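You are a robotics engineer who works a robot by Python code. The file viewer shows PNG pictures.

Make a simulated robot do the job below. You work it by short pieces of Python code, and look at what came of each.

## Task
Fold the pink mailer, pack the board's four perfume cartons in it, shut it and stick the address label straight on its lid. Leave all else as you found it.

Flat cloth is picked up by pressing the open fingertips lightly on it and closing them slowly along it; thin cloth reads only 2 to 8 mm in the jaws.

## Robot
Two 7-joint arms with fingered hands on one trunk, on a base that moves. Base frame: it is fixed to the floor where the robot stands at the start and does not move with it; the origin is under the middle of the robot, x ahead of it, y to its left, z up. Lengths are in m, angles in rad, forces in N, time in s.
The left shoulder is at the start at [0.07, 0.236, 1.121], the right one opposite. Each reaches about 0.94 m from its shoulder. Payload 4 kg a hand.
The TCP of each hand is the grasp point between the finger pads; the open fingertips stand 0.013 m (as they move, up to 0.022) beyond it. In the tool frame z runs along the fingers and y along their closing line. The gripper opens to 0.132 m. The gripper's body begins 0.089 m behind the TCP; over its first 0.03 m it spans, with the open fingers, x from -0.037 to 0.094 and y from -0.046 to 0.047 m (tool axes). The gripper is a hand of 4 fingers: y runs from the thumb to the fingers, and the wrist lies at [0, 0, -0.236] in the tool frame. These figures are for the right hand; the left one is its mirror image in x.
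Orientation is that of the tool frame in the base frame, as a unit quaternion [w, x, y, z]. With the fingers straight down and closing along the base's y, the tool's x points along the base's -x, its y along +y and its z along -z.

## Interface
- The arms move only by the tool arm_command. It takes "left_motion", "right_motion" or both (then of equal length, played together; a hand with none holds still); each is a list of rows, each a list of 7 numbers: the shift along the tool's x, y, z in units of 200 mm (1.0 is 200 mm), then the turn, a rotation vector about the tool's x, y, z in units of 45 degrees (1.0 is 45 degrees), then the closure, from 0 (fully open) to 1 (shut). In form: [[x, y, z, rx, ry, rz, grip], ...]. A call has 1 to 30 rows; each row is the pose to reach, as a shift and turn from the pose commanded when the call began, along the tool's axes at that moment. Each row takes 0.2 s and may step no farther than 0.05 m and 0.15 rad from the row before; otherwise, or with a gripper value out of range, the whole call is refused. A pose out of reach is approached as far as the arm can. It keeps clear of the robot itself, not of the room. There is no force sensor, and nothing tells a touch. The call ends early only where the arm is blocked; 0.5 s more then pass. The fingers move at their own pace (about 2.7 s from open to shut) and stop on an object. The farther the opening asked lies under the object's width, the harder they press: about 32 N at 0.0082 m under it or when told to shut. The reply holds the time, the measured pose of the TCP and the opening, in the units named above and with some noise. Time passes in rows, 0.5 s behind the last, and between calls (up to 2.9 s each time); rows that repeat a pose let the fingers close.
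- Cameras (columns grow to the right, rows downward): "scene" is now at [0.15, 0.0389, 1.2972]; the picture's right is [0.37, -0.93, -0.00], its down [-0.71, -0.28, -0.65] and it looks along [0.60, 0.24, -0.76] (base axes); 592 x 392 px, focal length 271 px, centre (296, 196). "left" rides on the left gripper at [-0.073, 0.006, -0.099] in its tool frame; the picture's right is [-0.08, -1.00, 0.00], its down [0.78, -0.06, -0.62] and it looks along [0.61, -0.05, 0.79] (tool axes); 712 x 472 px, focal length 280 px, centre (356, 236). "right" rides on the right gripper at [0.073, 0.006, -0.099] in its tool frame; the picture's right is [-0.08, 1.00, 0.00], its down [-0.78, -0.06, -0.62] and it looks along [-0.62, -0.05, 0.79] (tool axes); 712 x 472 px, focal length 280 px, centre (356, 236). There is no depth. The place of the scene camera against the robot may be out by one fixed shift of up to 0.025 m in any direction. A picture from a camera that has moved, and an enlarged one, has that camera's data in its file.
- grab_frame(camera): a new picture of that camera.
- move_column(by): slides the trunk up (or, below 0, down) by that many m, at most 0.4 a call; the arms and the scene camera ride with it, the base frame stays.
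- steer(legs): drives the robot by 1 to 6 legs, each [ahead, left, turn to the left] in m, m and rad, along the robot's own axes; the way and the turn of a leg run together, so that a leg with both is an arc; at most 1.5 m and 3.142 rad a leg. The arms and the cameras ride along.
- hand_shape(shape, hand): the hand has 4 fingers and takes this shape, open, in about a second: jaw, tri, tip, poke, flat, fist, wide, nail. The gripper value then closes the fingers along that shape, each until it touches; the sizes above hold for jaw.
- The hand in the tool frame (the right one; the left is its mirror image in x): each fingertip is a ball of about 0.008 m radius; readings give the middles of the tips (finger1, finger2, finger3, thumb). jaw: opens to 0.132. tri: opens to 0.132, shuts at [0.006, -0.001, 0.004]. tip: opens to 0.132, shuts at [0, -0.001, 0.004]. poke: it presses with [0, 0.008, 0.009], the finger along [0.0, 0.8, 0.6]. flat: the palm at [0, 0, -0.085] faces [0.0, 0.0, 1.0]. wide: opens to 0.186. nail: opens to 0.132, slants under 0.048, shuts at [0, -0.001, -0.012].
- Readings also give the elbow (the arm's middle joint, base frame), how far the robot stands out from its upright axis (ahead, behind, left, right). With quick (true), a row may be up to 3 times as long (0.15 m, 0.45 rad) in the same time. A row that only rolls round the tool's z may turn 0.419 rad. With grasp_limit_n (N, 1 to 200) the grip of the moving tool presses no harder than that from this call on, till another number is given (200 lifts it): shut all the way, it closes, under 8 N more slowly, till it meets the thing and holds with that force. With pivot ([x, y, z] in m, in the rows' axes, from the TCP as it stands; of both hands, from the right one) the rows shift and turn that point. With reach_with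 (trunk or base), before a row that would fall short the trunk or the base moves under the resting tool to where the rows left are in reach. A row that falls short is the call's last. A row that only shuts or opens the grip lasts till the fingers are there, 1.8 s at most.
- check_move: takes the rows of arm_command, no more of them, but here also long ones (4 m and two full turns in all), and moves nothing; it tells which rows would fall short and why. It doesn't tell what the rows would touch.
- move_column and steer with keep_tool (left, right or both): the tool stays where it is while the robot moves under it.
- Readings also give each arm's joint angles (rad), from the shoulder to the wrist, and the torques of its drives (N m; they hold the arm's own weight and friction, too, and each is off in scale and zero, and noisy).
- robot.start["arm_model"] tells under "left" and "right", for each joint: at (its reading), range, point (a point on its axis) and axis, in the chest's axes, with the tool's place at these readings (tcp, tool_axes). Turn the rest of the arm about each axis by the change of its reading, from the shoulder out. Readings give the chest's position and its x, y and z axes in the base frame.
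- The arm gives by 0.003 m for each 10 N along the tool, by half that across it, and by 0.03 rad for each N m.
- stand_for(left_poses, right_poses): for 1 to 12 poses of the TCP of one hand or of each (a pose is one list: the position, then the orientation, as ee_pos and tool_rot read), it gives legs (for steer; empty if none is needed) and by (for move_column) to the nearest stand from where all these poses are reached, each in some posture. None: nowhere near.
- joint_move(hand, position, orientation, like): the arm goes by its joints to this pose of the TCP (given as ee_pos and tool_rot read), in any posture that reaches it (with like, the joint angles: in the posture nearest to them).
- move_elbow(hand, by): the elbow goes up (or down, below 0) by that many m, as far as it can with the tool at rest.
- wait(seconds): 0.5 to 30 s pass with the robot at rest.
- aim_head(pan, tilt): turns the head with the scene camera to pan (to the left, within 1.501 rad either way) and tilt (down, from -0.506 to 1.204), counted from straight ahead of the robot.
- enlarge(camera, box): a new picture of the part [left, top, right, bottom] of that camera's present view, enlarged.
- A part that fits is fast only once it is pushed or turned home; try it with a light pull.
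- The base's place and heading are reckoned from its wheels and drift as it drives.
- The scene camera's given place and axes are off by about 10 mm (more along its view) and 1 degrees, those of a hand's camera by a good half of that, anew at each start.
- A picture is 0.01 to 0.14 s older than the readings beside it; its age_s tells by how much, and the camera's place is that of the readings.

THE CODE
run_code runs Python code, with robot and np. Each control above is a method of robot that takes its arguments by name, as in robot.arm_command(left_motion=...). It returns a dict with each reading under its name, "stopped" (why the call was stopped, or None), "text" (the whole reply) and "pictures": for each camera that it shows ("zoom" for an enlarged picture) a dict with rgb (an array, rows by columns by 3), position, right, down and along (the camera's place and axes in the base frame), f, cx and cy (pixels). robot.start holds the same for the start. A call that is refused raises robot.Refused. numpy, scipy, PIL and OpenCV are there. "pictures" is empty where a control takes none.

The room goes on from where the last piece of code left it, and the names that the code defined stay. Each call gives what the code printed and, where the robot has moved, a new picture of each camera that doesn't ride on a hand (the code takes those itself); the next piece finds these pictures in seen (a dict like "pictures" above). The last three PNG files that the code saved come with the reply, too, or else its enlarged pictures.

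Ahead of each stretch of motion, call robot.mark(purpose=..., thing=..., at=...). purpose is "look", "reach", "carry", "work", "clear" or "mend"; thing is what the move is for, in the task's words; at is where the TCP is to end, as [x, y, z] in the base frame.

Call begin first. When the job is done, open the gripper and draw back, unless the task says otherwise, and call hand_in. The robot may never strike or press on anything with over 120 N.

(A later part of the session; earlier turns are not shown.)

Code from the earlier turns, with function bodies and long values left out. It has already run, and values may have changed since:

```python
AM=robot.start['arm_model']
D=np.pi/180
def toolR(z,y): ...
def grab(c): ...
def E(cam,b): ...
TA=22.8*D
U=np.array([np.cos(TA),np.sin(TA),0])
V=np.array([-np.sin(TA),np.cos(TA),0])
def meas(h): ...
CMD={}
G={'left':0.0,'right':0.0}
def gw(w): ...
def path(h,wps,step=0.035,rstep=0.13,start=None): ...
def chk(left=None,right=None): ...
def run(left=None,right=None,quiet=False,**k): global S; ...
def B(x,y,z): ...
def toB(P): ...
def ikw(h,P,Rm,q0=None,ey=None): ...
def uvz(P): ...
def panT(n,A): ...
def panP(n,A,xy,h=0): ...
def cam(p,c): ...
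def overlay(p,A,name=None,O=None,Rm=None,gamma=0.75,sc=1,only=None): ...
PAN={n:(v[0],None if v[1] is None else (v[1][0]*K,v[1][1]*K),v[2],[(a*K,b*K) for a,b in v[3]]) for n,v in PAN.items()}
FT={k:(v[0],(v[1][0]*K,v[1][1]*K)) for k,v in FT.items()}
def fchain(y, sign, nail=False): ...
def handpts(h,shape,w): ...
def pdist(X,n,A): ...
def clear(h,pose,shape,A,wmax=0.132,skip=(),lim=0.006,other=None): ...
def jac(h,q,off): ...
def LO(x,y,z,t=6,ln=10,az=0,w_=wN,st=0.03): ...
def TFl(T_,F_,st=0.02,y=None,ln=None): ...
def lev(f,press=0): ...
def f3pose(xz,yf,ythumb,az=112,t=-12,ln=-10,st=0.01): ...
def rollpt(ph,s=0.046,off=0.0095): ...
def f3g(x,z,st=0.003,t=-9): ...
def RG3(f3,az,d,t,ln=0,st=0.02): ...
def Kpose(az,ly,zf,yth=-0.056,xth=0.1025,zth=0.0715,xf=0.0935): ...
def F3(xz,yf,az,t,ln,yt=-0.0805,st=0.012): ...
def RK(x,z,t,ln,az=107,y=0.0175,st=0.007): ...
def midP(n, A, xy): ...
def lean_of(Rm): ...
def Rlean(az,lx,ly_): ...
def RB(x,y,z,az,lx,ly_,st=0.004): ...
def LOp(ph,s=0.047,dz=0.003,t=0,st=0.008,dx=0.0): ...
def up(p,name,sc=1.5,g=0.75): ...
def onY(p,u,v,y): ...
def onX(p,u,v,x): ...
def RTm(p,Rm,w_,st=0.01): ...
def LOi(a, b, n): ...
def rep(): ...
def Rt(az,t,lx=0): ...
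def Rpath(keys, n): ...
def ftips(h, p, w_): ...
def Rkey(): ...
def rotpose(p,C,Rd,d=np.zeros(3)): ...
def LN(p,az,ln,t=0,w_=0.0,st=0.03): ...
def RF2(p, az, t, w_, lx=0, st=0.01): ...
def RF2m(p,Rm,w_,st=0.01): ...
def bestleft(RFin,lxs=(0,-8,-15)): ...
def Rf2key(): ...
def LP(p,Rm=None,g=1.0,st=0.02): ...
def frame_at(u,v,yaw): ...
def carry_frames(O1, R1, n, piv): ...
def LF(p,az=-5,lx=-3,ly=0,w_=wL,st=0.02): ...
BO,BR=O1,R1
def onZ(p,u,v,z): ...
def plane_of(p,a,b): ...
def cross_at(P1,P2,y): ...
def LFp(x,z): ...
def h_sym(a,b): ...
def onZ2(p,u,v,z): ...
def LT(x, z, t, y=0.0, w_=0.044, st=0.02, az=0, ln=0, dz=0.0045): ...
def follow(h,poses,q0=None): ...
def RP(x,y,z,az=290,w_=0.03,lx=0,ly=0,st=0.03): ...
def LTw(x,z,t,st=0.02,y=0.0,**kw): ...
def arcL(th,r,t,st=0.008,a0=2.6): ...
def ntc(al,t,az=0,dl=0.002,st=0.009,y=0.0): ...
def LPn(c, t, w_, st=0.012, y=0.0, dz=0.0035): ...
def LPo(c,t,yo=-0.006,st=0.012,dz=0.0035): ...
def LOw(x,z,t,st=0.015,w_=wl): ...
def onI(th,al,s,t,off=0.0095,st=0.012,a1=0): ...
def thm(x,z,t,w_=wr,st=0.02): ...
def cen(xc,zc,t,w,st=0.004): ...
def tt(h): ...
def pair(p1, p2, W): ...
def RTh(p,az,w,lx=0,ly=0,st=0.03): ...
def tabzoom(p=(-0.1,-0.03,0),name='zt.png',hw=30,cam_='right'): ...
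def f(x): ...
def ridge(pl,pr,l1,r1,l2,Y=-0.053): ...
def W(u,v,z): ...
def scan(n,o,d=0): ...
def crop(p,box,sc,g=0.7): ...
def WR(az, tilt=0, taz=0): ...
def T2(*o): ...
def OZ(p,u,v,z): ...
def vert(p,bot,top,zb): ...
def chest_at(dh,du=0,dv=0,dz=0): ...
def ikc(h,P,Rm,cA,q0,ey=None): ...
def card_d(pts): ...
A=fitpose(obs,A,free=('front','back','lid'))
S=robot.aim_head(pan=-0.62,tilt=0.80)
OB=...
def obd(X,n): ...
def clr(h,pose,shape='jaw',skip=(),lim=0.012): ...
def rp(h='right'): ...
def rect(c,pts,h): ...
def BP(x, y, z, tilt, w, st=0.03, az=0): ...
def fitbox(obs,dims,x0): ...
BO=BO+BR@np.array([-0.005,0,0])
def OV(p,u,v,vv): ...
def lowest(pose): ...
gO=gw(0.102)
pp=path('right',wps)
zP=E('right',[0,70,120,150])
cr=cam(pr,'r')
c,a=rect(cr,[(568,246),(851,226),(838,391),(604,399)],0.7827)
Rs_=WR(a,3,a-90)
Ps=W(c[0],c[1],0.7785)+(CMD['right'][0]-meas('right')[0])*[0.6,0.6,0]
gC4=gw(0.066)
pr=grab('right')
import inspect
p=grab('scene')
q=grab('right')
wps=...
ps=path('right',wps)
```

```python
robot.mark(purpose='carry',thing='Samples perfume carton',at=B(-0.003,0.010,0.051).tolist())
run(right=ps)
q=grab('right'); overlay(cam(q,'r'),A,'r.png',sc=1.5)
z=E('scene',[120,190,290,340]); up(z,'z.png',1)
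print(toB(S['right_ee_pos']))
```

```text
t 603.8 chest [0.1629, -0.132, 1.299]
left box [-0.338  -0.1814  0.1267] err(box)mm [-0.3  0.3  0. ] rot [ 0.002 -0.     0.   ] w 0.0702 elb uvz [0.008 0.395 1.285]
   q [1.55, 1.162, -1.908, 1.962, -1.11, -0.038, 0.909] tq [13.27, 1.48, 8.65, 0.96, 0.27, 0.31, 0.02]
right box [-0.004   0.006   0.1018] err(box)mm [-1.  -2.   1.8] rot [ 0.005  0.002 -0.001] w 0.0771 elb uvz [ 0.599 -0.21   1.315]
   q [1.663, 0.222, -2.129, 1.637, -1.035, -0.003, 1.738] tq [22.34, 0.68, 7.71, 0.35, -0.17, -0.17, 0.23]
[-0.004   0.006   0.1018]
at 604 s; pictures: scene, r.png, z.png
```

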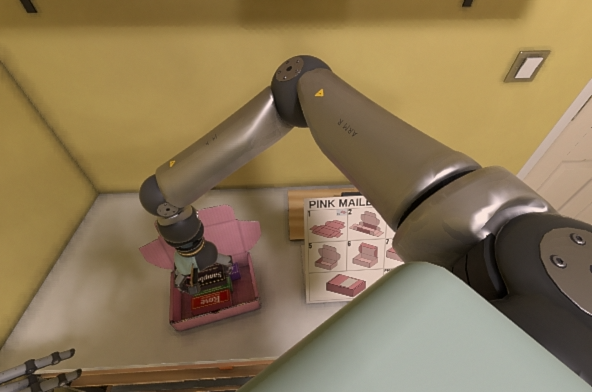

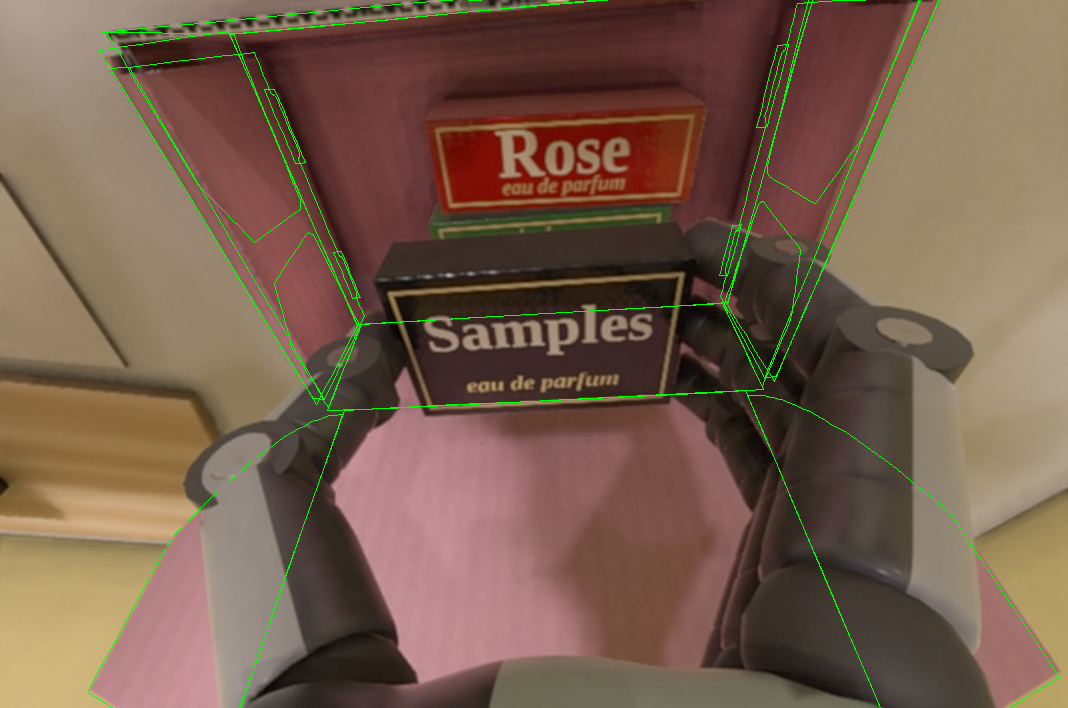

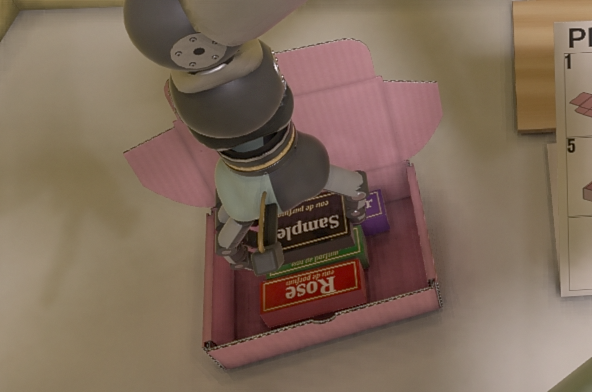

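```python
ps=path('right',[BP(-0.002,0.012,0.062,3,0.066,0.02),BP(-0.002,0.012,0.0495,3,0.066,0.007)])
print([clear('right',po,'jaw',A) for po in ps])
run(right=ps); rep()
q=grab('right'); up(q,'r.png',1.5)
```

```text
[[], [], [], []]
t 604.9 chest [0.1635, -0.1337, 1.2958]
left box [-0.3379 -0.1818  0.1269] err(box)mm [-0.2 -0.1  0.2] rot [ 0.002 -0.     0.   ] w 0.0702 elb uvz [0.005 0.394 1.283]
   q [1.557, 1.164, -1.904, 1.967, -1.119, -0.033, 0.915] tq [12.6, 0.63, 8.46, 0.51, 0.35, 0.36, -0.06]
right box [-0.0038  0.0103  0.0527] err(box)mm [-1.8 -1.7  3.2] rot [ 0.005  0.001 -0.001] w 0.0771 elb uvz [ 0.596 -0.201  1.284]
   q [1.583, 0.187, -2.187, 1.539, -0.963, -0.028, 1.691] tq [19.06, -0.8, 5.54, -0.08, 0.16, -0.14, 0.15]
L [[-0.2401, -0.1573, 0.1558], [-0.3, -0.1625, 0.1308], [-0.2605, -0.1161, 0.1566], [-0.3768, -0.2024, 0.1174]]
R [[-0.0493, -0.012, 0.0461], [-0.0497, 0.0103, 0.0478], [-0.0495, 0.0335, 0.0496], [0.0459, 0.0104, 0.0486]]
FR (array([-1.4,  1.3, -0.1]), array([ 0.5, -0.6, -0.6, -0.7,  0.1,  0.3, -0.1])) FL (array([ 1.6,  1.6, -5.1]), array([-1.9, -0.7,  1.5, -1.8, -0.2,  0.4, -0. ]))
at 605 s; pictures: scene, r.png
```

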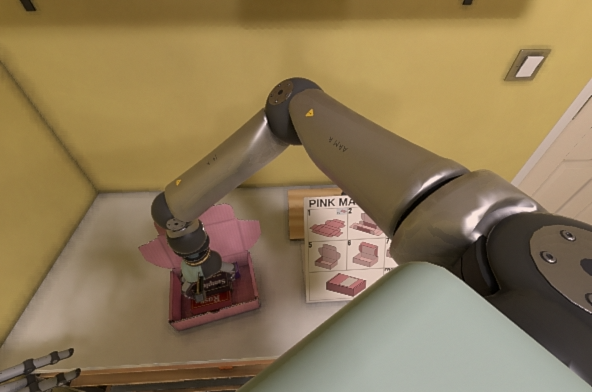

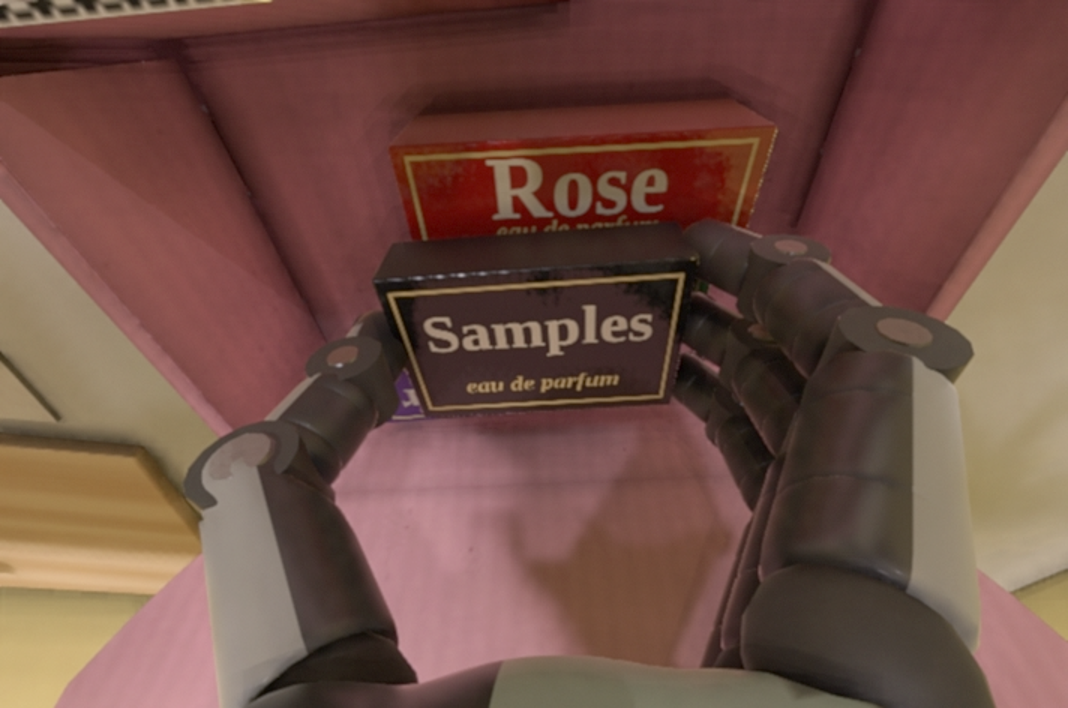

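```python
ps=path('right',[BP(-0.002,0.012,0.047,3,0.066,0.003)])
run(right=ps,quiet=True); print(toB(S['right_ee_pos']))
robot.mark(purpose='clear',thing='Samples perfume carton',at=B(0,-0.02,0.14).tolist())
ps=path('right',[BP(-0.002,0.012,0.047,3,0.100,0.003)])
ps+=[ps[-1]]
ps+=path('right',[BP(-0.002,0.008,0.085,3,0.10,0.02),BP(0.0,-0.02,0.14,3,0.10,0.035)],start=ps[-1])
print([clear('right',po,'jaw',A) for po in ps])
run(right=ps)
q=grab('right'); overlay(cam(q,'r'),A,'r.png',sc=1.5); qPk=q
z=E('scene',[120,190,290,340]); up(z,'z.png',1)
```

```text
[-0.0042  0.0104  0.0524]
[[], [], [], [], [], [], [], []]
t 608.9 chest [0.1641, -0.1323, 1.2957]
left box [-0.3379 -0.1825  0.1263] err(box)mm [-0.2 -0.7 -0.4] rot [ 0.002 -0.     0.   ] w 0.0702 elb uvz [0.007 0.395 1.282]
   q [1.557, 1.164, -1.904, 1.965, -1.119, -0.033, 0.915] tq [13.4, 1.28, 8.6, 1.15, 0.23, 0.22, -0.03]
right box [-0.0028 -0.0216  0.1397] err(box)mm [-2.8 -1.6 -0.3] rot [ 0.003  0.003 -0.003] w 0.1003 elb uvz [ 0.6   -0.222  1.333]
   q [1.728, 0.257, -2.061, 1.784, -1.112, -0.002, 1.838] tq [20.28, -0.23, 7.39, -0.13, -0.33, 0.18, 0.21]
at 609 s; pictures: scene, r.png, z.png
```

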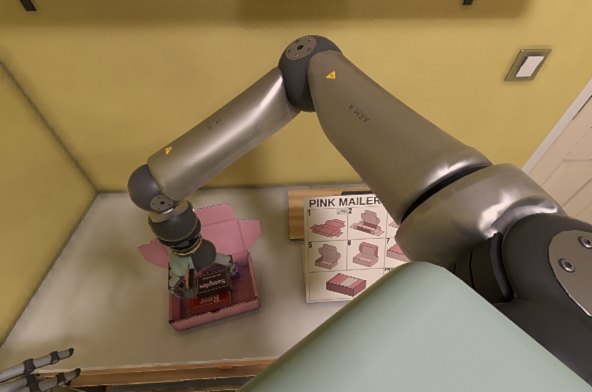

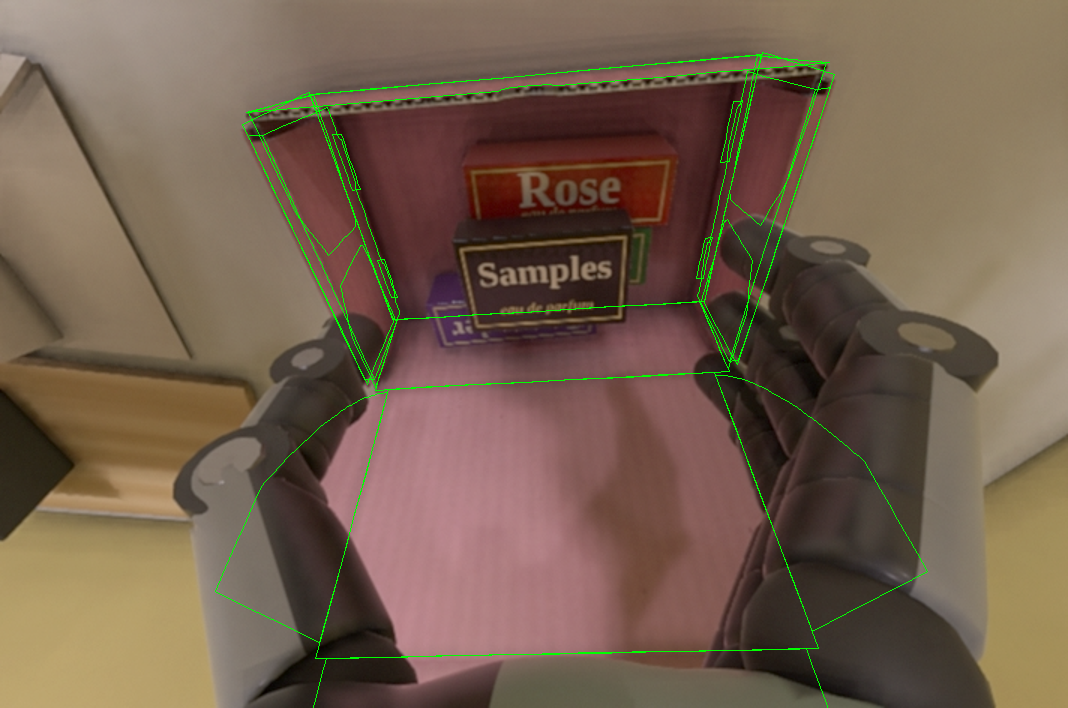

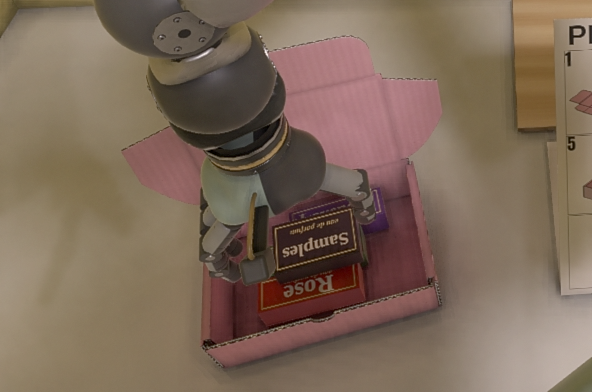

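```python
z=E('scene',[300,195,420,305]); up(z,'z.png',1.6)
for n,v in PAN.items():
    pts=np.array(v[3]); print(n,v[0],np.round(v[1],4) if v[1] is not None else None,np.round(v[2],3) if v[2] is not None else None,len(pts),pts.min(0).round(4),pts.max(0).round(4))
print(A)
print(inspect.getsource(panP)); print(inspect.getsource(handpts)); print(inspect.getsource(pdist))
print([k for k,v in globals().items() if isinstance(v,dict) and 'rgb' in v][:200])
```

```text
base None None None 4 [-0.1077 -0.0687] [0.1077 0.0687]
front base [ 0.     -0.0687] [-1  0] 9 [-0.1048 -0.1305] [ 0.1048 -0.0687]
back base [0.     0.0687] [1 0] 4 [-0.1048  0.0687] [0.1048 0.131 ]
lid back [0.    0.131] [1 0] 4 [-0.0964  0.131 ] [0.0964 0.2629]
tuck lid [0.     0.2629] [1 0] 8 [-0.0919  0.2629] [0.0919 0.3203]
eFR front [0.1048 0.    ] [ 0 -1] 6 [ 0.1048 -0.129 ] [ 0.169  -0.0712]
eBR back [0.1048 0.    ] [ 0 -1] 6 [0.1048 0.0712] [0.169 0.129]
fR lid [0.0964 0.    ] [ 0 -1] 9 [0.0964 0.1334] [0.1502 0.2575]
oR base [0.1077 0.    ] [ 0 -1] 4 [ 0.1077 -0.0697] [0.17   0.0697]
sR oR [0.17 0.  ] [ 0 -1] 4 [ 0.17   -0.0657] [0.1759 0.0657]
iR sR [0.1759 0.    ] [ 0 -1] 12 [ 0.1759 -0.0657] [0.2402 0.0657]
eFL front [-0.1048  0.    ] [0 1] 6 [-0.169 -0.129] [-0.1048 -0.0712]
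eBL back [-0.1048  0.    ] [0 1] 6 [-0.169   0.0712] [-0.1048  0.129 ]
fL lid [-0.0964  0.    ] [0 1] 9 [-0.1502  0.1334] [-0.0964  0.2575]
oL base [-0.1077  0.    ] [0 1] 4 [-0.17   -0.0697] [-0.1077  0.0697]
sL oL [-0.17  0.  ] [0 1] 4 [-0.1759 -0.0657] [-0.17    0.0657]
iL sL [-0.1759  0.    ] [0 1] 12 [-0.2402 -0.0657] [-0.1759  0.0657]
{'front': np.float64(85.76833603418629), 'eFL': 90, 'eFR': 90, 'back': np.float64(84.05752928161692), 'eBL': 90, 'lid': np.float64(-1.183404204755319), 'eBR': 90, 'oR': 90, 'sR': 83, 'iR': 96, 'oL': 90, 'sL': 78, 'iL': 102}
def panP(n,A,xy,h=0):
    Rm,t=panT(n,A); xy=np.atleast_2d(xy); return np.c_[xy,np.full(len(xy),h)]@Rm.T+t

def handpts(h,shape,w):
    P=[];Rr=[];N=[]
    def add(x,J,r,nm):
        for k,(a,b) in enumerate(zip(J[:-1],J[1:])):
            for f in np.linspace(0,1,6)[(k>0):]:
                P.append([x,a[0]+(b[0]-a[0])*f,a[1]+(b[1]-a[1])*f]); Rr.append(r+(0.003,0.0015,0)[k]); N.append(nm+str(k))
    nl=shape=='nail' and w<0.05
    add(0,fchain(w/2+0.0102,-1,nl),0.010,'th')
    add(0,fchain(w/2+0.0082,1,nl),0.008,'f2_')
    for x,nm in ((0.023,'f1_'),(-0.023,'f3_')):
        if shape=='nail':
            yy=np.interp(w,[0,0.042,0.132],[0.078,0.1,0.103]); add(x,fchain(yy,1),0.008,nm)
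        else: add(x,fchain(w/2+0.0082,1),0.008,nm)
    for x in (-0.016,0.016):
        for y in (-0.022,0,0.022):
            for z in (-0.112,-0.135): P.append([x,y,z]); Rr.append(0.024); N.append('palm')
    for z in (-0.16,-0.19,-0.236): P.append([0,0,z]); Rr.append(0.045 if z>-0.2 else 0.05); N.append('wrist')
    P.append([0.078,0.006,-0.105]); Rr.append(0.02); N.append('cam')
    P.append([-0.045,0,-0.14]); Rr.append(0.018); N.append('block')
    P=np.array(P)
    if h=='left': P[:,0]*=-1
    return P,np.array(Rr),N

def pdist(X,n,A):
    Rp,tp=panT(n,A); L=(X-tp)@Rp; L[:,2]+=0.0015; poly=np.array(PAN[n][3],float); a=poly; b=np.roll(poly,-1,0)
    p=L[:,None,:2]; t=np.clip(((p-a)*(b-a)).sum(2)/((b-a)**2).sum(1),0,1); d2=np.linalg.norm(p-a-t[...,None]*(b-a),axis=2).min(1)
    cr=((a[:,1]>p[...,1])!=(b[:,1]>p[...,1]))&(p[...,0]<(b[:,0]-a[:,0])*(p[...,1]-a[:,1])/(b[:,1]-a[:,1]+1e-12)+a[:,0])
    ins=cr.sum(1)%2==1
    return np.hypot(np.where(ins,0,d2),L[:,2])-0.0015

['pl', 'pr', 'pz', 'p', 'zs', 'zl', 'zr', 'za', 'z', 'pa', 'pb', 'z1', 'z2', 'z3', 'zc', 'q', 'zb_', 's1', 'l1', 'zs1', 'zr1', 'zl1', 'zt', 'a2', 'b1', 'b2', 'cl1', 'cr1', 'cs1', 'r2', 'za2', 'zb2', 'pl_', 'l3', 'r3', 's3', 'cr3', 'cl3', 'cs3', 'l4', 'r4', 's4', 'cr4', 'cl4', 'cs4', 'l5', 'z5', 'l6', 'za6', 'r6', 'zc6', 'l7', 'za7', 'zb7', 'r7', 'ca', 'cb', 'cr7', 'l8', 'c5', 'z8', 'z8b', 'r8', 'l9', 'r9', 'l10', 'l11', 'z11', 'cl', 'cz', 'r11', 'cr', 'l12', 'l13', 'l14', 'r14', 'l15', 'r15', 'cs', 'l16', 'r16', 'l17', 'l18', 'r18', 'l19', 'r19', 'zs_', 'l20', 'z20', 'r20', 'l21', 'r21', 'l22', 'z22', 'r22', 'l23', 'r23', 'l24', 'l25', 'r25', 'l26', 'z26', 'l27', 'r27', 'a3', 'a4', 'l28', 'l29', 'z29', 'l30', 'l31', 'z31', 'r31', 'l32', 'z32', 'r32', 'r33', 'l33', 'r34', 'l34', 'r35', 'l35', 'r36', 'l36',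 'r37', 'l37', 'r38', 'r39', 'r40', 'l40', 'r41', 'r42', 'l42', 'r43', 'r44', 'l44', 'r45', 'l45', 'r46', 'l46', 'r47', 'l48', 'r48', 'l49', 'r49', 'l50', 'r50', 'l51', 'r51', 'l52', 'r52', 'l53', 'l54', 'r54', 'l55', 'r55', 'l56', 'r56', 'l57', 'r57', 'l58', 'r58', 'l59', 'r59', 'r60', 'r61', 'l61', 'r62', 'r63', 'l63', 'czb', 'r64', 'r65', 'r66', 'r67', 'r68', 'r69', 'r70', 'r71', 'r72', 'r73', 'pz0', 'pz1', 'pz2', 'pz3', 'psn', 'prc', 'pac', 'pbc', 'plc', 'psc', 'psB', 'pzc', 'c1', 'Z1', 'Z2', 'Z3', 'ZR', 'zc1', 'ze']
at 609 s; pictures: z.png
```

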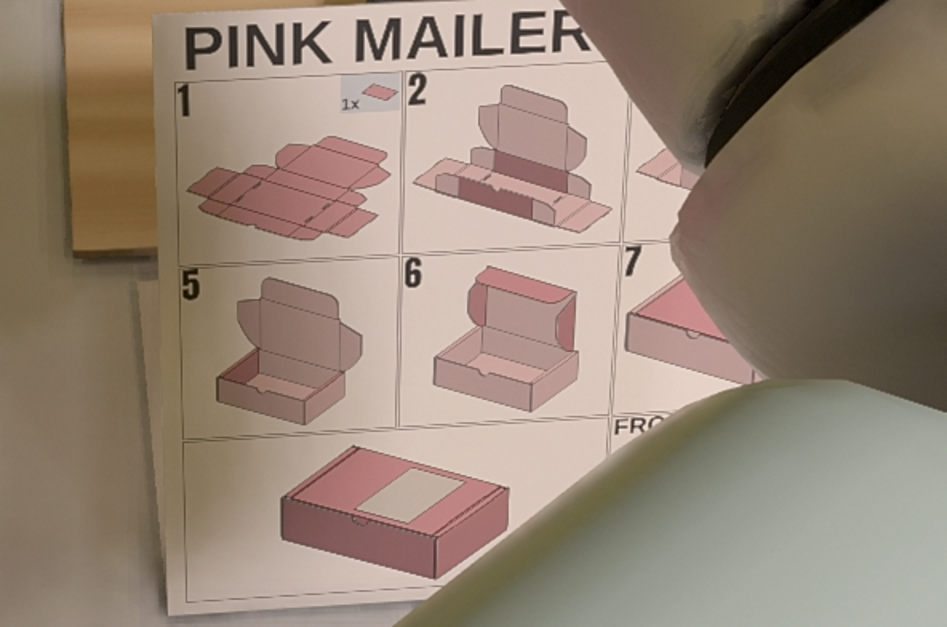

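```python
print(np.round(np.array(PAN['fR'][3])-[0.0964,0.131],4).tolist()); print(np.round(np.array(PAN['tuck'][3])-[0,0.2629],4).tolist()); print(np.round(PAN['front'][3],4).tolist())
am=robot.start['arm_model']
for h in ('left','right'):
    print(h,am[h] if not isinstance(am[h],dict) else {k:(v if k!='joints' else [(j['at'],j['range']) for j in v]) for k,v in am[h].items()})
for w in (0.003,0.02,0.05,0.132): print(w,np.round(fchain(w/2+0.0082,1),4).tolist(),np.round(fchain(w/2+0.0102,-1),4).tolist())
print(FT)
```

```text
[[-0.0, 0.0024], [0.0064, 0.0029], [0.0143, 0.0059], [0.0232, 0.0123], [0.0341, 0.0242], [0.045, 0.041], [0.0538, 0.0588], [0.0538, 0.1072], [-0.0, 0.1265]]
[[-0.0919, 0.0], [-0.0919, 0.0366], [-0.086, 0.0514], [-0.0712, 0.0574], [0.0712, 0.0574], [0.086, 0.0514], [0.0919, 0.0366], [0.0919, 0.0]]
[[-0.1048, -0.0687], [-0.1048, -0.1305], [-0.0109, -0.1305], [-0.0079, -0.1226], [0.0, -0.1196], [0.0079, -0.1226], [0.0109, -0.1305], [0.1048, -0.1305], [0.1048, -0.0687]]
left {'at': [2.6248, 0.8498, -2.13489, 2.1656, -1.46136, 0.68906, -1.98234], 'range': [[-1.15192, 2.96706], [-0.40143, 2.56563], [-2.56563, 2.56563], [0.03491, 2.51327], [-1.46608, 1.46608], [-2.00713, 2.00713], [-3.00197, 3.00197]], 'point': [[0.0668, 0.1614, 0.0006], [0.0668, 0.2346, 0.0007], [0.1006, 0.3129, 0.0606], [0.2039, 0.4779, 0.2096], [0.3556, 0.2403, 0.2065], [0.4015, 0.2603, 0.1461], [0.4018, 0.2603, 0.0911]], 'axis': [[0.0, -1.0, -0.0008], [-0.8708, -0.0004, 0.4916], [-0.3245, -0.7507, -0.5754], [0.5384, 0.3535, -0.7649], [-0.7046, -0.3091, -0.6388], [-0.4008, 0.9162, -0.0013], [-0.0041, -0.0004, 1.0]], 'slides': [False, False, False, False, False, False, False], 'tcp': [0.4025, 0.2604, -0.0902], 'tool_axes': [[-1.0, -0.0009, -0.0041], [-0.0009, 1.0, 0.0004], [0.0041, 0.0004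, -1.0]]}
right {'at': [2.337, 0.41836, -1.68075, 2.00346, -1.45997, 0.7182, 1.58668], 'range': [[-1.15192, 2.96706], [-0.40143, 2.56563], [-2.56563, 2.56563], [0.03491, 2.51327], [-1.46608, 1.46608], [-2.00713, 2.00713], [-3.00197, 3.00197]], 'point': [[0.0668, -0.1631, 0.0003], [0.0668, -0.2364, 0.0003], [0.1352, -0.2788, 0.0665], [0.3064, -0.3491, 0.2273], [0.346, -0.07, 0.225], [0.3979, -0.0692, 0.1661], [0.3981, -0.0691, 0.1111]], 'axis': [[0.0, -1.0, -0.0008], [0.6954, 0.0006, -0.7186], [0.6566, -0.4067, 0.6351], [-0.6592, 0.0996, 0.7453], [0.7498, 0.0116, 0.6616], [-0.016, 0.9999, 0.0006], [0.0048, 0.0007, -1.0]], 'slides': [False, False, False, False, False, False, False], 'tcp': [0.399, -0.069, -0.0702], 'tool_axes': [[-1.0, -0.0001, -0.0048], [-0.0001, 1.0, 0.0007], [0.0048, 0.0007, -1.0]]}
0.003 [[0.02, -0.09], [0.0406, -0.0432], [0.0214, -0.0131], [0.0097, 0.005]] [[-0.02, -0.09], [-0.0413, -0.0434], [-0.023, -0.0132], [-0.0117, 0.005]]
0.02 [[0.02, -0.09], [0.0436, -0.044], [0.0282, -0.0135], [0.0182, 0.005]] [[-0.02, -0.09], [-0.0443, -0.0442], [-0.0298, -0.0136], [-0.0202, 0.005]]
0.05 [[0.02, -0.09], [0.0478, -0.0453], [0.0395, -0.0143], [0.0332, 0.0049]] [[-0.02, -0.09], [-0.0481, -0.0455], [-0.0409, -0.0145], [-0.0352, 0.0048]]
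0.132 [[0.02, -0.09], [0.0539, -0.0479], [0.0675, -0.0169], [0.0742, 0.004]] [[-0.02, -0.09], [-0.0543, -0.0482], [-0.0688, -0.0176], [-0.0762, 0.0032]]
{'sFR': ('base', (np.float64(0.10153408447056618), np.float64(-0.03613418888511326))), 'sBR': ('base', (np.float64(0.10153408447056618), np.float64(0.03613418888511326))), 'sFL': ('base', (np.float64(-0.10153408447056618), np.float64(-0.03613418888511326))), 'sBL': ('base', (np.float64(-0.10153408447056618), np.float64(0.03613418888511326))), 'iFR': ('iR', (np.float64(0.23731103664493117), np.float64(-0.06241359898337746))), 'iBR': ('iR', (np.float64(0.23731103664493117), np.float64(0.06241359898337746))), 'iFL': ('iL', (np.float64(-0.23731103664493117), np.float64(-0.06241359898337746))), 'iBL': ('iL', (np.float64(-0.23731103664493117), np.float64(0.06241359898337746))), 'cFR': ('base', (np.float64(0.10651124547402531), np.float64(-0.06968025404842779))), 'cFL': ('base', (np.float64(-0.10651124547402531), np.float64(-0.06968025404842779))), 'cBR': ('base', (np.float64(0.10651124547402531), np.float64(0.06968025404842779))), 'cBL': ('base', (np.float64(-0.10651124547402531), np.float64(0.06968025404842779))), 'fR': ('fR', (np.float64(0.15080797840481153), np.float64(0.23741057986500033))), 'fL': ('fL', (np.float64(-0.15080797840481153), np.float64(0.23741057986500033))), 'wFR': ('front', (np.float64(0.10501809717298757), np.float64(-0.12990390219028322))), 'wFL': ('front', (np.float64(-0.10501809717298757), np.float64(-0.12990390219028322))), 'eFL1': ('eFL', (np.float64(-0.16922347411761032), np.float64(-0.11248383867817627))), 'eFL2': ('eFL', (np.float64(-0.14433766910031468), np.float64(-0.12542445728717))), 'nR': ('front', (np.float64(0.01094975420761008), np.float64(-0.13040161829062913))), 'nL': ('front', (np.float64(-0.01094975420761008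), np.float64(-0.13040161829062913))), 'eFL0': ('eFL', (np.float64(-0.16773032581657257), np.float64(-0.07266655065050324))), 'eFR1': ('eFR', (np.float64(0.16922347411761032), np.float64(-0.11248383867817627))), 'eFR2': ('eFR', (np.float64(0.14433766910031468), np.float64(-0.12542445728717))), 'eBR1': ('eBR', (0.169, 0.1125)), 'eBR2': ('eBR', (0.1443, 0.1255)), 'hR': ('back', (0.0975, 0.131)), 'hL': ('back', (-0.0975, 0.131)), 'lidL': ('lid', (-0.0965, 0.263)), 'lidR': ('lid', (0.0965, 0.263)), 'eBL1': ('eBL', (-0.169, 0.1125)), 'eBL2': ('eBL', (-0.1443, 0.1255))}
at 609 s; pictures: none, as the robot has not moved
```

```python
def PP(n,AA,x,y,zd,yd,g,h=-0.0015):
    Rp,tp=panT(n,AA); Rm=BR@Rp@toolR(zd,yd); P=BO+BR@(Rp@np.array([x,y,h])+tp)
    return (P-0.0045*Rm[:,2]+0.001*Rm[:,1],Rm,g)
def AA_(**k):
    a=dict(A); a.update(k); return a
def FP(h,AA,lam=32,d=0.029,s=0.095,g=1.0,out=1):
    sg=1 if h=='right' else -1
    return PP('fR' if sg>0 else 'fL',AA,sg*(0.0964+d),0.131+s,(-sg*np.sin(lam*D),-np.cos(lam*D),0),(0,0,-out),g)
def TP(AA,lam=28,x=-0.06,d=0.027,g=1.0,out=1):
    return PP('tuck',AA,x,0.2629+d,(np.cos(lam*D),-np.sin(lam*D),0),(0,0,-out),g)
RGN={h:np.array(AM[h]['range']) for h in ('left','right')}
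def seqfit(h,poses,cA,q0=None,show=False):
    q=np.array(S[h+'_joint angles']) if q0 is None else q0; worst=9; err=0; ev=[]
    for p in poses:
        q,ep,er,pts=ikc(h,p[0],p[1],cA,q); m=np.minimum(q-RGN[h][:,0],RGN[h][:,1]-q)
        worst=min(worst,m.min()); err=max(err,ep*10+er); ev.append(uvz(pts[3]))
        if show: print(np.round(q,2),'err %.4f %.3f'%(ep,er),'elb',uvz(pts[3]),'wr',uvz(pts[5]))
    return worst,err,np.array(ev),q
def flapseq(h,out=1,lam=32):
    return [FP(h,AA_(fR=a,fL=a,tuck=55),lam,out=out) for a in (0,48,97)]+[FP(h,AA_(fR=97,fL=97,tuck=55,back=90,lid=l),lam,out=out) for l in (25,48)]
hd=S['robot x, y, heading'][2]; bu,bv=np.array(S['robot x, y, heading'][:2]+[0])@U,np.array(S['robot x, y, heading'][:2]+[0])@V
print(bu,bv,(hd-TA)/D)
def stand(u,v,a,z): return chest_at(a-(hd-TA)/D,u-bu,v-bv,z-S['chest position'][2])
for out in (1,-1):
  for st_ in [(0.09,-0.125,0,1.3),(0.09,-0.125,0,1.15),(0.02,-0.08,10,1.15),(0.02,-0.08,10,1.25)]:
    cA=stand(*st_); print('out',out,st_)
    for h,sq in (('left',[TP(AA_(tuck=b),out=out) for b in (0,50,105)]),('left',flapseq('left',out)),('right',flapseq('right',out))):
        best=None
        for q7 in (-2,0,2):
            q0=np.array(S[h+'_joint angles']); q0[6]=q7
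            r=seqfit(h,sq,cA,q0)
            if best is None or r[0]-r[1]*3>best[0]-best[1]*3: best=r
        print('  ',h,'margin %.2f err %.3f'%best[:2],'elbow v',best[2][:,1].round(2),'qend',best[3].round(2))
```

```text
0.09506845631420235 -0.18879213069944042 31.974765214506697
out 1 (0.09, -0.125, 0, 1.3)
   left margin 0.54 err 0.000 elbow v [0.41 0.41 0.42] qend [ 0.11  1.15 -0.95  1.74  0.44  0.61  0.82]
   left margin 0.00 err 0.105 elbow v [0.41 0.37 0.23 0.16 0.19] qend [-0.56  0.28 -0.58  1.99  0.92  0.02  1.76]
   right margin 0.00 err 0.334 elbow v [-0.36 -0.44 -0.32 -0.41 -0.32] qend [ 1.11 -0.06 -2.29  1.69 -0.89 -1.93 -1.51]
out 1 (0.09, -0.125, 0, 1.15)
   left margin 0.37 err 0.000 elbow v [0.43 0.46 0.45] qend [ 0.24  1.48 -0.96  2.1   0.5   0.4   1.01]
   left margin 0.00 err 0.909 elbow v [ 0.38  0.44  0.33  0.01 -0.04] qend [ 2.1  -0.4  -2.57  2.51 -1.47 -0.47  0.23]
   right margin 0.00 err 0.519 elbow v [-0.41 -0.46 -0.28 -0.42 -0.26] qend [ 1.71 -0.25 -2.57  2.09  1.29 -1.97  3.  ]
out 1 (0.02, -0.08, 10, 1.15)
   left margin 0.43 err 0.000 elbow v [0.41 0.46 0.4 ] qend [ 0.31  0.73 -0.44  1.85 -0.45  0.28  0.69]
   left margin 0.00 err 0.508 elbow v [0.35 0.42 0.3  0.15 0.07] qend [ 2.05 -0.4  -2.57  2.24 -1.47 -0.79 -0.09]
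   right margin 0.00 err 0.466 elbow v [-0.35 -0.44 -0.32 -0.21 -0.1 ] qend [ 2.03 -0.4  -2.57  2.21 -1.47 -0.88 -0.15]
out 1 (0.02, -0.08, 10, 1.25)
   left margin 0.48 err 0.000 elbow v [0.4  0.44 0.4 ] qend [ 0.33  0.74 -0.68  1.64 -0.26  0.46  0.58]
   left margin 0.00 err 0.502 elbow v [0.34 0.42 0.31 0.14 0.31] qend [ 1.2   0.35 -2.18  1.95 -0.8  -1.98 -1.64]
   right margin 0.00 err 0.084 elbow v [-0.35 -0.41 -0.29 -0.4  -0.36] qend [-0.2   0.21 -0.8   1.93  0.84 -0.22  1.61]
out -1 (0.09, -0.125, 0, 1.3)
   left margin 0.59 err 0.000 elbow v [0.42 0.44 0.42] qend [ 0.45  1.19 -1.44  1.71  0.7   0.56 -2.19]
   left margin 0.00 err 0.264 elbow v [0.41 0.43 0.33 0.36 0.25] qend [ 1.26  0.47 -2.57  2.09 -0.41 -2.01  1.54]
   right margin 0.08 err 0.000 elbow v [-0.39 -0.46 -0.32 -0.41 -0.31] qend [ 1.11 -0.06 -2.29  1.69 -0.88 -1.93  1.62]
out -1 (0.09, -0.125, 0, 1.15)
   left margin 0.37 err 0.000 elbow v [0.44 0.46 0.45] qend [ 0.4   1.48 -1.15  2.1   0.52  0.4  -2.13]
   left margin 0.00 err 0.994 elbow v [0.42 0.44 0.33 0.06 0.04] qend [ 2.1  -0.15 -2.57  2.51 -1.47 -0.67  3.  ]
   right margin 0.00 err 0.635 elbow v [-0.41 -0.46 -0.32 -0.2  -0.2 ] qend [ 1.98 -0.4  -2.32  2.17 -1.47 -1.01  2.71]
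out -1 (0.02, -0.08, 10, 1.15)
   left margin 0.66 err 0.000 elbow v [0.42 0.47 0.47] qend [ 0.94  1.03 -1.46  1.85  0.28  0.31 -2.11]
   left margin 0.00 err 0.526 elbow v [0.38 0.43 0.3  0.15 0.07] qend [ 2.04 -0.4  -2.57  2.22 -1.47 -0.79  3.  ]
   right margin 0.00 err 0.465 elbow v [-0.37 -0.45 -0.32 -0.21 -0.1 ] qend [ 2.03 -0.4  -2.57  2.21 -1.47 -0.88  2.99]
out -1 (0.02, -0.08, 10, 1.25)
   left margin 0.67 err 0.000 elbow v [0.41 0.45 0.44] qend [ 0.85  0.9  -1.57  1.62  0.44  0.44 -2.16]
   left margin 0.03 err 0.000 elbow v [0.38 0.43 0.31 0.14 0.31] qend [ 1.2   0.34 -2.18  1.94 -0.78 -1.98  1.5 ]
   right margin 0.09 err 0.000 elbow v [-0.36 -0.44 -0.32 -0.2  -0.32] qend [ 1.26  0.28 -2.23  1.92 -0.89 -1.92  1.63]
at 609 s; pictures: none, as the robot has not moved
```

```python
def flapseq(h,out=1,lam=30,lid=38):
    return [FP(h,AA_(fR=a,fL=a,tuck=55),lam,out=out) for a in (0,32,64,97)]+[FP(h,AA_(fR=97,fL=97,tuck=55,back=90,lid=l),lam,out=out) for l in (10,lid*0.65,lid)]
import time; t0=time.time()
for out in (1,):
  for u in (0.06,-0.04,-0.12,-0.2):
   for zz in (1.12,1.25,1.38):
    v=0.027-(0.558-u)*np.tan(13*D); st_=(u,v,13,zz); cA=stand(*st_); o=[]
    for h,sq in (('left',[TP(AA_(tuck=b),out=out) for b in (0,50,105)]),('left',flapseq('left',out)),('right',flapseq('right',out))):
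        best=None
        for q7 in (-2,2):
            q0=np.array(S[h+'_joint angles']); q0[6]=q7
            r=seqfit(h,sq,cA,q0)
            if best is None or r[0]-r[1]*3>best[0]-best[1]*3: best=r
        o.append('%s m%.2f e%.2f ev%.2f %s'%(h[0],best[0],best[1],best[2][:,1].max(),best[3].round(1).tolist()))
    print(np.round(st_,2),*o,sep=' | ')
print(time.time()-t0)
```

```text
[ 0.06 -0.09 13.    1.12] | l m0.42 e0.00 ev0.46 [0.3, 0.7, -0.3, 2.0, -0.6, 0.2, 0.7] | l m0.00 e0.45 ev0.42 [2.2, -0.4, -2.4, 2.4, -1.5, -0.7, -0.1] | r m0.00 e0.45 ev-0.09 [2.2, -0.4, -2.4, 2.4, -1.5, -0.7, -0.1]
[ 0.06 -0.09 13.    1.25] | l m0.49 e0.00 ev0.44 [0.3, 0.8, -0.7, 1.7, -0.3, 0.5, 0.6] | l m0.00 e0.57 ev0.43 [1.5, 0.3, -2.6, 2.1, 1.2, -1.7, 3.0] | r m0.00 e0.58 ev-0.30 [1.5, 0.3, -2.6, 2.1, 1.2, -1.7, 3.0]
[ 0.06 -0.09 13.    1.38] | l m0.54 e0.00 ev0.41 [0.3, 0.6, -0.8, 1.3, -0.3, 0.7, 0.3] | l m0.00 e0.00 ev0.40 [-0.2, 0.2, -0.8, 1.7, 0.9, -0.3, 1.7] | r m0.00 e0.00 ev-0.31 [-0.2, 0.2, -0.8, 1.7, 0.9, -0.3, 1.7]
[-0.04 -0.11 13.    1.12] | l m0.45 e0.00 ev0.41 [0.7, 0.7, -0.7, 1.6, -0.4, 0.4, 0.8] | l m0.00 e0.25 ev0.34 [2.1, -0.2, -2.5, 2.1, -1.4, -0.9, -0.5] | r m0.00 e0.26 ev-0.17 [2.1, -0.2, -2.5, 2.1, -1.4, -0.9, -0.5]
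[-0.04 -0.11 13.    1.25] | l m0.48 e0.00 ev0.39 [0.6, 0.6, -0.8, 1.3, -0.4, 0.6, 0.6] | l m0.00 e0.30 ev0.35 [0.0, 0.2, -0.8, 1.9, 0.9, -0.7, 1.5] | r m0.00 e0.30 ev-0.27 [0.0, 0.2, -0.8, 1.9, 0.9, -0.6, 1.5]
[-0.04 -0.11 13.    1.38] | l m0.00 e0.20 ev0.30 [0.6, 0.4, -1.0, 0.8, -0.3, 0.9, 0.4] | l m0.01 e0.00 ev0.31 [0.0, 0.2, -0.8, 1.5, 0.8, -0.4, 1.9] | r m0.02 e0.00 ev-0.26 [0.0, 0.2, -0.8, 1.5, 0.8, -0.4, 1.9]
[-0.12 -0.13 13.    1.12] | l m0.00 e0.23 ev0.26 [1.2, 0.2, 0.3, 0.0, -1.4, -0.1, -0.5] | l m0.00 e0.22 ev0.29 [0.8, 0.5, -1.3, 1.9, 1.0, -1.2, 2.0] | r m0.00 e0.21 ev-0.23 [0.8, 0.5, -1.3, 1.9, 1.0, -1.3, 2.0]
[-0.12 -0.13 13.    1.25] | l m0.00 e0.30 ev0.30 [0.8, 0.5, -1.0, 0.9, -0.3, 0.8, 0.6] | l m0.00 e0.29 ev0.21 [0.3, 0.2, -0.8, 1.7, 0.8, -0.7, 1.8] | r m0.00 e0.28 ev-0.24 [0.3, 0.2, -0.8, 1.7, 0.8, -0.7, 1.8]
[-0.12 -0.13 13.    1.38] | l m0.11 e0.57 ev0.24 [0.9, 0.1, -1.2, 0.2, -0.0, 1.1, 0.7] | l m0.00 e0.63 ev0.28 [1.2, 0.2, -2.4, 1.3, 0.3, -1.2, -2.5] | r m0.00 e0.62 ev-0.26 [1.2, 0.2, -2.4, 1.3, 0.3, -1.2, -2.5]
[-0.2  -0.15 13.    1.12] | l m0.00 e0.74 ev0.27 [1.2, 0.4, -1.2, 0.7, -0.2, 0.8, 0.9] | l m0.00 e0.76 ev0.18 [0.6, 0.2, -0.8, 1.6, 0.7, -1.0, 1.8] | r m0.00 e0.75 ev-0.23 [0.6, 0.2, -0.8, 1.6, 0.7, -1.0, 1.8]
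[-0.2  -0.15 13.    1.25] | l m0.00 e0.85 ev0.19 [1.1, 0.1, -1.3, 0.2, -0.0, 1.1, 0.9] | l m0.00 e0.84 ev0.17 [0.5, 0.1, -0.7, 1.4, 0.6, -0.7, 2.0] | r m0.00 e0.84 ev-0.23 [0.4, 0.1, -0.7, 1.4, 0.6, -0.7, 2.0]
[-0.2  -0.15 13.    1.38] | l m0.08 e1.12 ev0.18 [1.0, 0.1, -1.2, 0.2, -0.0, 0.9, 0.8] | l m0.00 e1.10 ev0.17 [0.4, 0.0, -0.7, 1.0, 0.5, -0.3, 2.1] | r m0.00 e1.09 ev-0.22 [0.4, 0.0, -0.7, 1.0, 0.5, -0.3, 2.1]
77.91196846961975
at 609 s; pictures: none, as the robot has not moved
```

```python
def flapseq(h,out=1,lam=30,lid=38):
    d,s=(0.029,0.092) if out==1 else (0.046,0.082)
    return [FP(h,AA_(fR=a,fL=a,tuck=55),lam,d,s,out=out) for a in (0,20,40,64,97)]+[FP(h,AA_(fR=97,fL=97,tuck=55,back=90,lid=l),lam,d,s,out=out) for l in (10,lid*0.65,lid)]
for st_ in [(0.09,-0.125,0,1.3),(0.06,-0.09,13,1.33)]:
    cA=stand(*st_); print(st_)
    for h in ('left','right'):
        sq=flapseq(h,-1); q0=np.array(S[h+'_joint angles']); q0[6]=0
        print(h,'out=-1 (out=1 is q7 +-pi)'); seqfit(h,sq,cA,q0,show=True)
for out in (1,-1):
    print(out,[clr('right',p,lim=0.04) for p in flapseq('right',out)[:5]])
    a=[AA_(fR=a,fL=a,tuck=60) for a in (0,20,40,64,97)]
    print([clear('right',p,'jaw',aa,skip=('fR',),lim=0.01) for p,aa in zip(flapseq('right',out),a)])
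```

```text
(0.09, -0.125, 0, 1.3)
left out=-1 (out=1 is q7 +-pi)
[ 1.41  1.11 -1.74  1.55 -1.02  0.42 -0.84] err 0.0000 0.000 elb [0.339 0.409 1.266] wr [0.608 0.309 1.104]
[ 1.23  1.26 -1.52  1.81 -0.94  0.15 -0.44] err 0.0000 0.000 elb [0.291 0.431 1.255] wr [0.555 0.286 1.111]
[ 1.1   1.31 -1.4   2.01 -0.91 -0.13 -0.03] err 0.0000 0.000 elb [0.271 0.437 1.25 ] wr [0.513 0.247 1.117]
[ 1.22  1.23 -1.54  2.17 -0.99 -0.46  0.56] err 0.0000 0.000 elb [0.299 0.427 1.251] wr [0.484 0.184 1.122]
[ 1.72  0.76 -2.13  2.16 -1.2  -0.55  1.7 ] err 0.0000 0.000 elb [0.431 0.331 1.324] wr [0.489 0.09  1.124]
[ 1.73  0.39 -2.46  2.31 -1.32 -0.98  2.39] err 0.0000 0.000 elb [0.491 0.224 1.326] wr [0.4   0.069 1.073]
[ 1.59  0.3  -2.57  2.26 -1.47 -1.24  2.66] err 0.0160 0.160 elb [0.499 0.198 1.281] wr [0.373 0.086 1.033]
[ 1.03  0.68 -2.15  2.12 -0.9  -2.    1.64] err 0.0000 0.000 elb [0.398 0.307 1.136] wr [0.307 0.048 0.943]
right out=-1 (out=1 is q7 +-pi)
[ 1.49  0.19 -1.88  1.04 -0.99  0.57 -0.8 ] err 0.0000 0.000 elb [ 0.508 -0.395  1.263] wr [ 0.726 -0.204  1.103]
[ 1.43  0.37 -1.73  1.39 -0.94  0.2  -0.37] err 0.0000 0.000 elb [ 0.495 -0.456  1.249] wr [ 0.669 -0.207  1.111]
[ 1.4   0.42 -1.69  1.61 -0.94 -0.1   0.05] err 0.0000 0.000 elb [ 0.488 -0.473  1.241] wr [ 0.614 -0.19   1.117]
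[ 1.47  0.32 -1.78  1.74 -0.99 -0.36  0.66] err 0.0000 0.000 elb [ 0.5   -0.442  1.26 ] wr [ 0.56  -0.147  1.122]
[ 1.67 -0.05 -2.    1.64 -1.15 -0.33  1.58] err 0.0000 0.000 elb [ 0.508 -0.314  1.32 ] wr [ 0.524 -0.059  1.124]
[ 1.59 -0.1  -2.1   1.84 -1.25 -0.8   1.9 ] err 0.0000 0.000 elb [ 0.506 -0.297  1.29 ] wr [ 0.435 -0.08   1.073]
[ 1.54 -0.37 -2.36  1.82 -1.47 -1.02  2.45] err 0.0000 0.000 elb [ 0.478 -0.214  1.266] wr [ 0.378 -0.093  1.011]
[ 1.42 -0.4  -2.52  1.73 -1.47 -1.24  2.55] err 0.0167 0.136 elb [ 0.468 -0.208  1.228] wr [ 0.371 -0.116  0.959]
(0.06, -0.09, 13, 1.33)
left out=-1 (out=1 is q7 +-pi)
[ 1.42  0.58 -1.82  1.17 -0.99  0.5  -0.87] err 0.0000 0.000 elb [0.335 0.384 1.276] wr [0.608 0.309 1.104]
[ 1.32  0.75 -1.65  1.49 -0.93  0.16 -0.46] err 0.0000 0.000 elb [0.289 0.423 1.26 ] wr [0.555 0.286 1.111]
[ 1.26  0.81 -1.58  1.71 -0.91 -0.14 -0.05] err 0.0000 0.000 elb [0.269 0.435 1.249] wr [0.513 0.247 1.117]
[ 1.31  0.73 -1.66  1.86 -0.97 -0.45  0.52] err 0.0000 0.000 elb [0.291 0.42  1.255] wr [0.484 0.184 1.122]
[ 1.6   0.34 -2.04  1.8  -1.13 -0.47  1.56] err 0.0000 0.000 elb [0.385 0.319 1.326] wr [0.489 0.09  1.124]
[ 1.5   0.28 -2.13  1.97 -1.23 -0.96  1.88] err 0.0000 0.000 elb [0.392 0.3   1.29 ] wr [0.4   0.069 1.073]
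[ 1.15  0.46 -1.99  1.99 -0.87 -1.54  1.34] err 0.0000 0.000 elb [0.332 0.345 1.185] wr [0.343 0.056 1.01 ]
[ 1.13  0.28 -2.22  1.84 -0.94 -1.79  1.68] err 0.0000 0.000 elb [0.353 0.292 1.166] wr [0.307 0.048 0.943]
right out=-1 (out=1 is q7 +-pi)
[ 1.42  0.58 -1.81  1.18 -0.99  0.49 -0.86] err 0.0000 0.000 elb [ 0.517 -0.394  1.276] wr [ 0.726 -0.204  1.103]
[ 1.32  0.74 -1.65  1.5  -0.93  0.16 -0.45] err 0.0000 0.000 elb [ 0.493 -0.449  1.259] wr [ 0.669 -0.207  1.111]
[ 1.26  0.8  -1.58  1.72 -0.91 -0.15 -0.04] err 0.0000 0.000 elb [ 0.481 -0.468  1.248] wr [ 0.614 -0.19   1.117]
[ 1.31  0.73 -1.67  1.86 -0.97 -0.45  0.54] err 0.0000 0.000 elb [ 0.495 -0.444  1.256] wr [ 0.56  -0.147  1.122]
[ 1.6   0.33 -2.04  1.8  -1.13 -0.47  1.57] err 0.0000 0.000 elb [ 0.533 -0.31   1.327] wr [ 0.524 -0.059  1.124]
[ 1.52  0.25 -2.15  1.96 -1.23 -0.95  1.91] err 0.0000 0.000 elb [ 0.531 -0.285  1.294] wr [ 0.435 -0.08   1.073]
[ 1.13  0.45 -1.96  1.98 -0.86 -1.55  1.32] err 0.0000 0.000 elb [ 0.494 -0.361  1.181] wr [ 0.378 -0.093  1.011]
[ 1.12  0.27 -2.2   1.84 -0.93 -1.79  1.66] err 0.0000 0.000 elb [ 0.491 -0.303  1.164] wr [ 0.341 -0.102  0.943]
1 [[('card', 'palm', 25)], [('card', 'block', 2)], [('card', 'palm', 28)], [], []]
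[[('lid', 'f1_2', 3)], [('lid', 'f1_2', 4)], [('lid', 'f1_2', 4)], [('lid', 'f1_2', 5)], [('lid', 'f1_2', 6), ('tuck', 'th0', 0)]]
-1 [[('card', 'palm', 10)], [('card', 'cam', -14)], [('card', 'palm', 17)], [], []]
[[], [], [], [], [('tuck', 'f3_0', -1)]]
at 609 s; pictures: none, as the robot has not moved
```

```python
BO_keep,BR_keep=BO.copy(),BR.copy()
BO=B(-0.045,0,0); print(uvz(BO))
def flapseq(h,lam=17,lid=38):
    return [FP(h,AA_(fR=a,fL=a),lam,0.046,0.090,out=-1) for a in (0,20,40,64,97)]+[FP(h,AA_(fR=97,fL=97,back=90,lid=l),lam,0.046,0.090,out=-1) for l in (10,lid*0.65,lid)]
print([clr('right',p,lim=0.05) for p in flapseq('right')[:5]])
a=[AA_(fR=a,fL=a,tuck=38) for a in (0,20,40,64,97)]
print([clear('right',p,'jaw',aa,skip=('fR',),lim=0.01) for p,aa in zip(flapseq('right'),a)])
for st_ in [(0.09,-0.125,0,1.3),(0.09,-0.11,13,1.3),(0.06,-0.07,13,1.3),(0.05,-0.10,13,1.3),(0.05,-0.13,20,1.3)]:
    cA=stand(*st_); o=[]
    for h,sq in (('left',[TP(AA_(tuck=b),40,out=1) for b in (0,30,62)]),('left',[TP(AA_(tuck=b),40,out=-1) for b in (0,30,62)]),('left',flapseq('left')),('right',flapseq('right'))):
        q0=np.array(S[h+'_joint angles']); q0[6]=0
        r=seqfit(h,sq,cA,q0)
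        o.append('%s m%.2f e%.2f ev%.2f %s'%(h[0],r[0],r[1],r[2][:,1].max(),r[3].round(1).tolist()))
    print(np.round(st_,2),*o,sep='\n   ')
BO=BO_keep.copy()
```

```text
[0.548 0.071 0.753]
[[('card', 'cam', 45)], [('card', 'cam', 33)], [], [], []]
[[], [], [], [], [('tuck', 'f3_0', -1)]]
[ 0.09 -0.12  0.    1.3 ]
   l m0.45 e0.00 ev0.46 [0.2, 1.5, -0.9, 2.1, 0.2, 0.2, 1.6]
   l m0.45 e0.00 ev0.46 [0.2, 1.5, -1.0, 2.1, 0.2, 0.2, -1.6]
   l m0.13 e0.00 ev0.43 [1.2, 0.9, -2.2, 2.3, -1.1, -1.7, 1.8]
   r m0.00 e0.06 ev-0.20 [1.5, -0.4, -2.3, 1.7, -1.5, -1.1, 2.4]
[ 0.09 -0.11 13.    1.3 ]
   l m0.48 e0.00 ev0.45 [0.2, 0.9, -0.5, 1.9, -0.6, 0.0, 1.3]
   l m0.55 e0.00 ev0.46 [0.6, 1.2, -1.1, 2.0, -0.2, 0.1, -1.7]
   l m0.20 e0.00 ev0.42 [1.3, 0.6, -2.2, 2.2, -1.1, -1.6, 1.7]
   r m0.00 e0.14 ev-0.10 [1.6, -0.4, -2.5, 1.9, -1.5, -0.9, 2.8]
[ 0.06 -0.07 13.    1.3 ]
   l m0.47 e0.00 ev0.47 [0.3, 0.8, -0.6, 1.9, -0.6, -0.1, 1.3]
   l m0.59 e0.00 ev0.48 [0.7, 1.0, -1.1, 1.9, -0.2, 0.0, -1.7]
   l m0.21 e0.00 ev0.43 [1.2, 0.5, -2.0, 2.1, -0.9, -1.6, 1.4]
   r m0.00 e0.08 ev-0.09 [1.6, -0.3, -2.6, 2.0, -1.5, -1.0, 2.8]
[ 0.05 -0.1  13.    1.3 ]
   l m0.47 e0.00 ev0.44 [0.4, 0.9, -0.6, 1.8, -0.6, 0.0, 1.3]
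   l m0.57 e0.00 ev0.46 [0.7, 1.0, -1.1, 1.9, -0.2, 0.1, -1.6]
   l m0.27 e0.00 ev0.41 [1.4, 0.5, -2.2, 2.1, -1.0, -1.5, 1.7]
   r m0.00 e0.00 ev-0.10 [1.6, -0.4, -2.6, 1.9, -1.5, -0.9, 2.8]
[ 0.05 -0.13 20.    1.3 ]
   l m0.46 e0.00 ev0.41 [0.6, 0.8, -0.8, 1.7, -0.6, 0.1, 1.3]
   l m0.55 e0.00 ev0.42 [0.8, 0.9, -1.2, 1.7, -0.3, 0.2, -1.7]
   l m0.35 e0.00 ev0.37 [-0.0, 0.5, -0.9, 2.1, 0.8, -0.9, -1.3]
   r m0.00 e0.04 ev-0.09 [1.6, -0.4, -2.6, 1.9, -1.5, -0.8, 2.9]
at 609 s; pictures: none, as the robot has not moved
```

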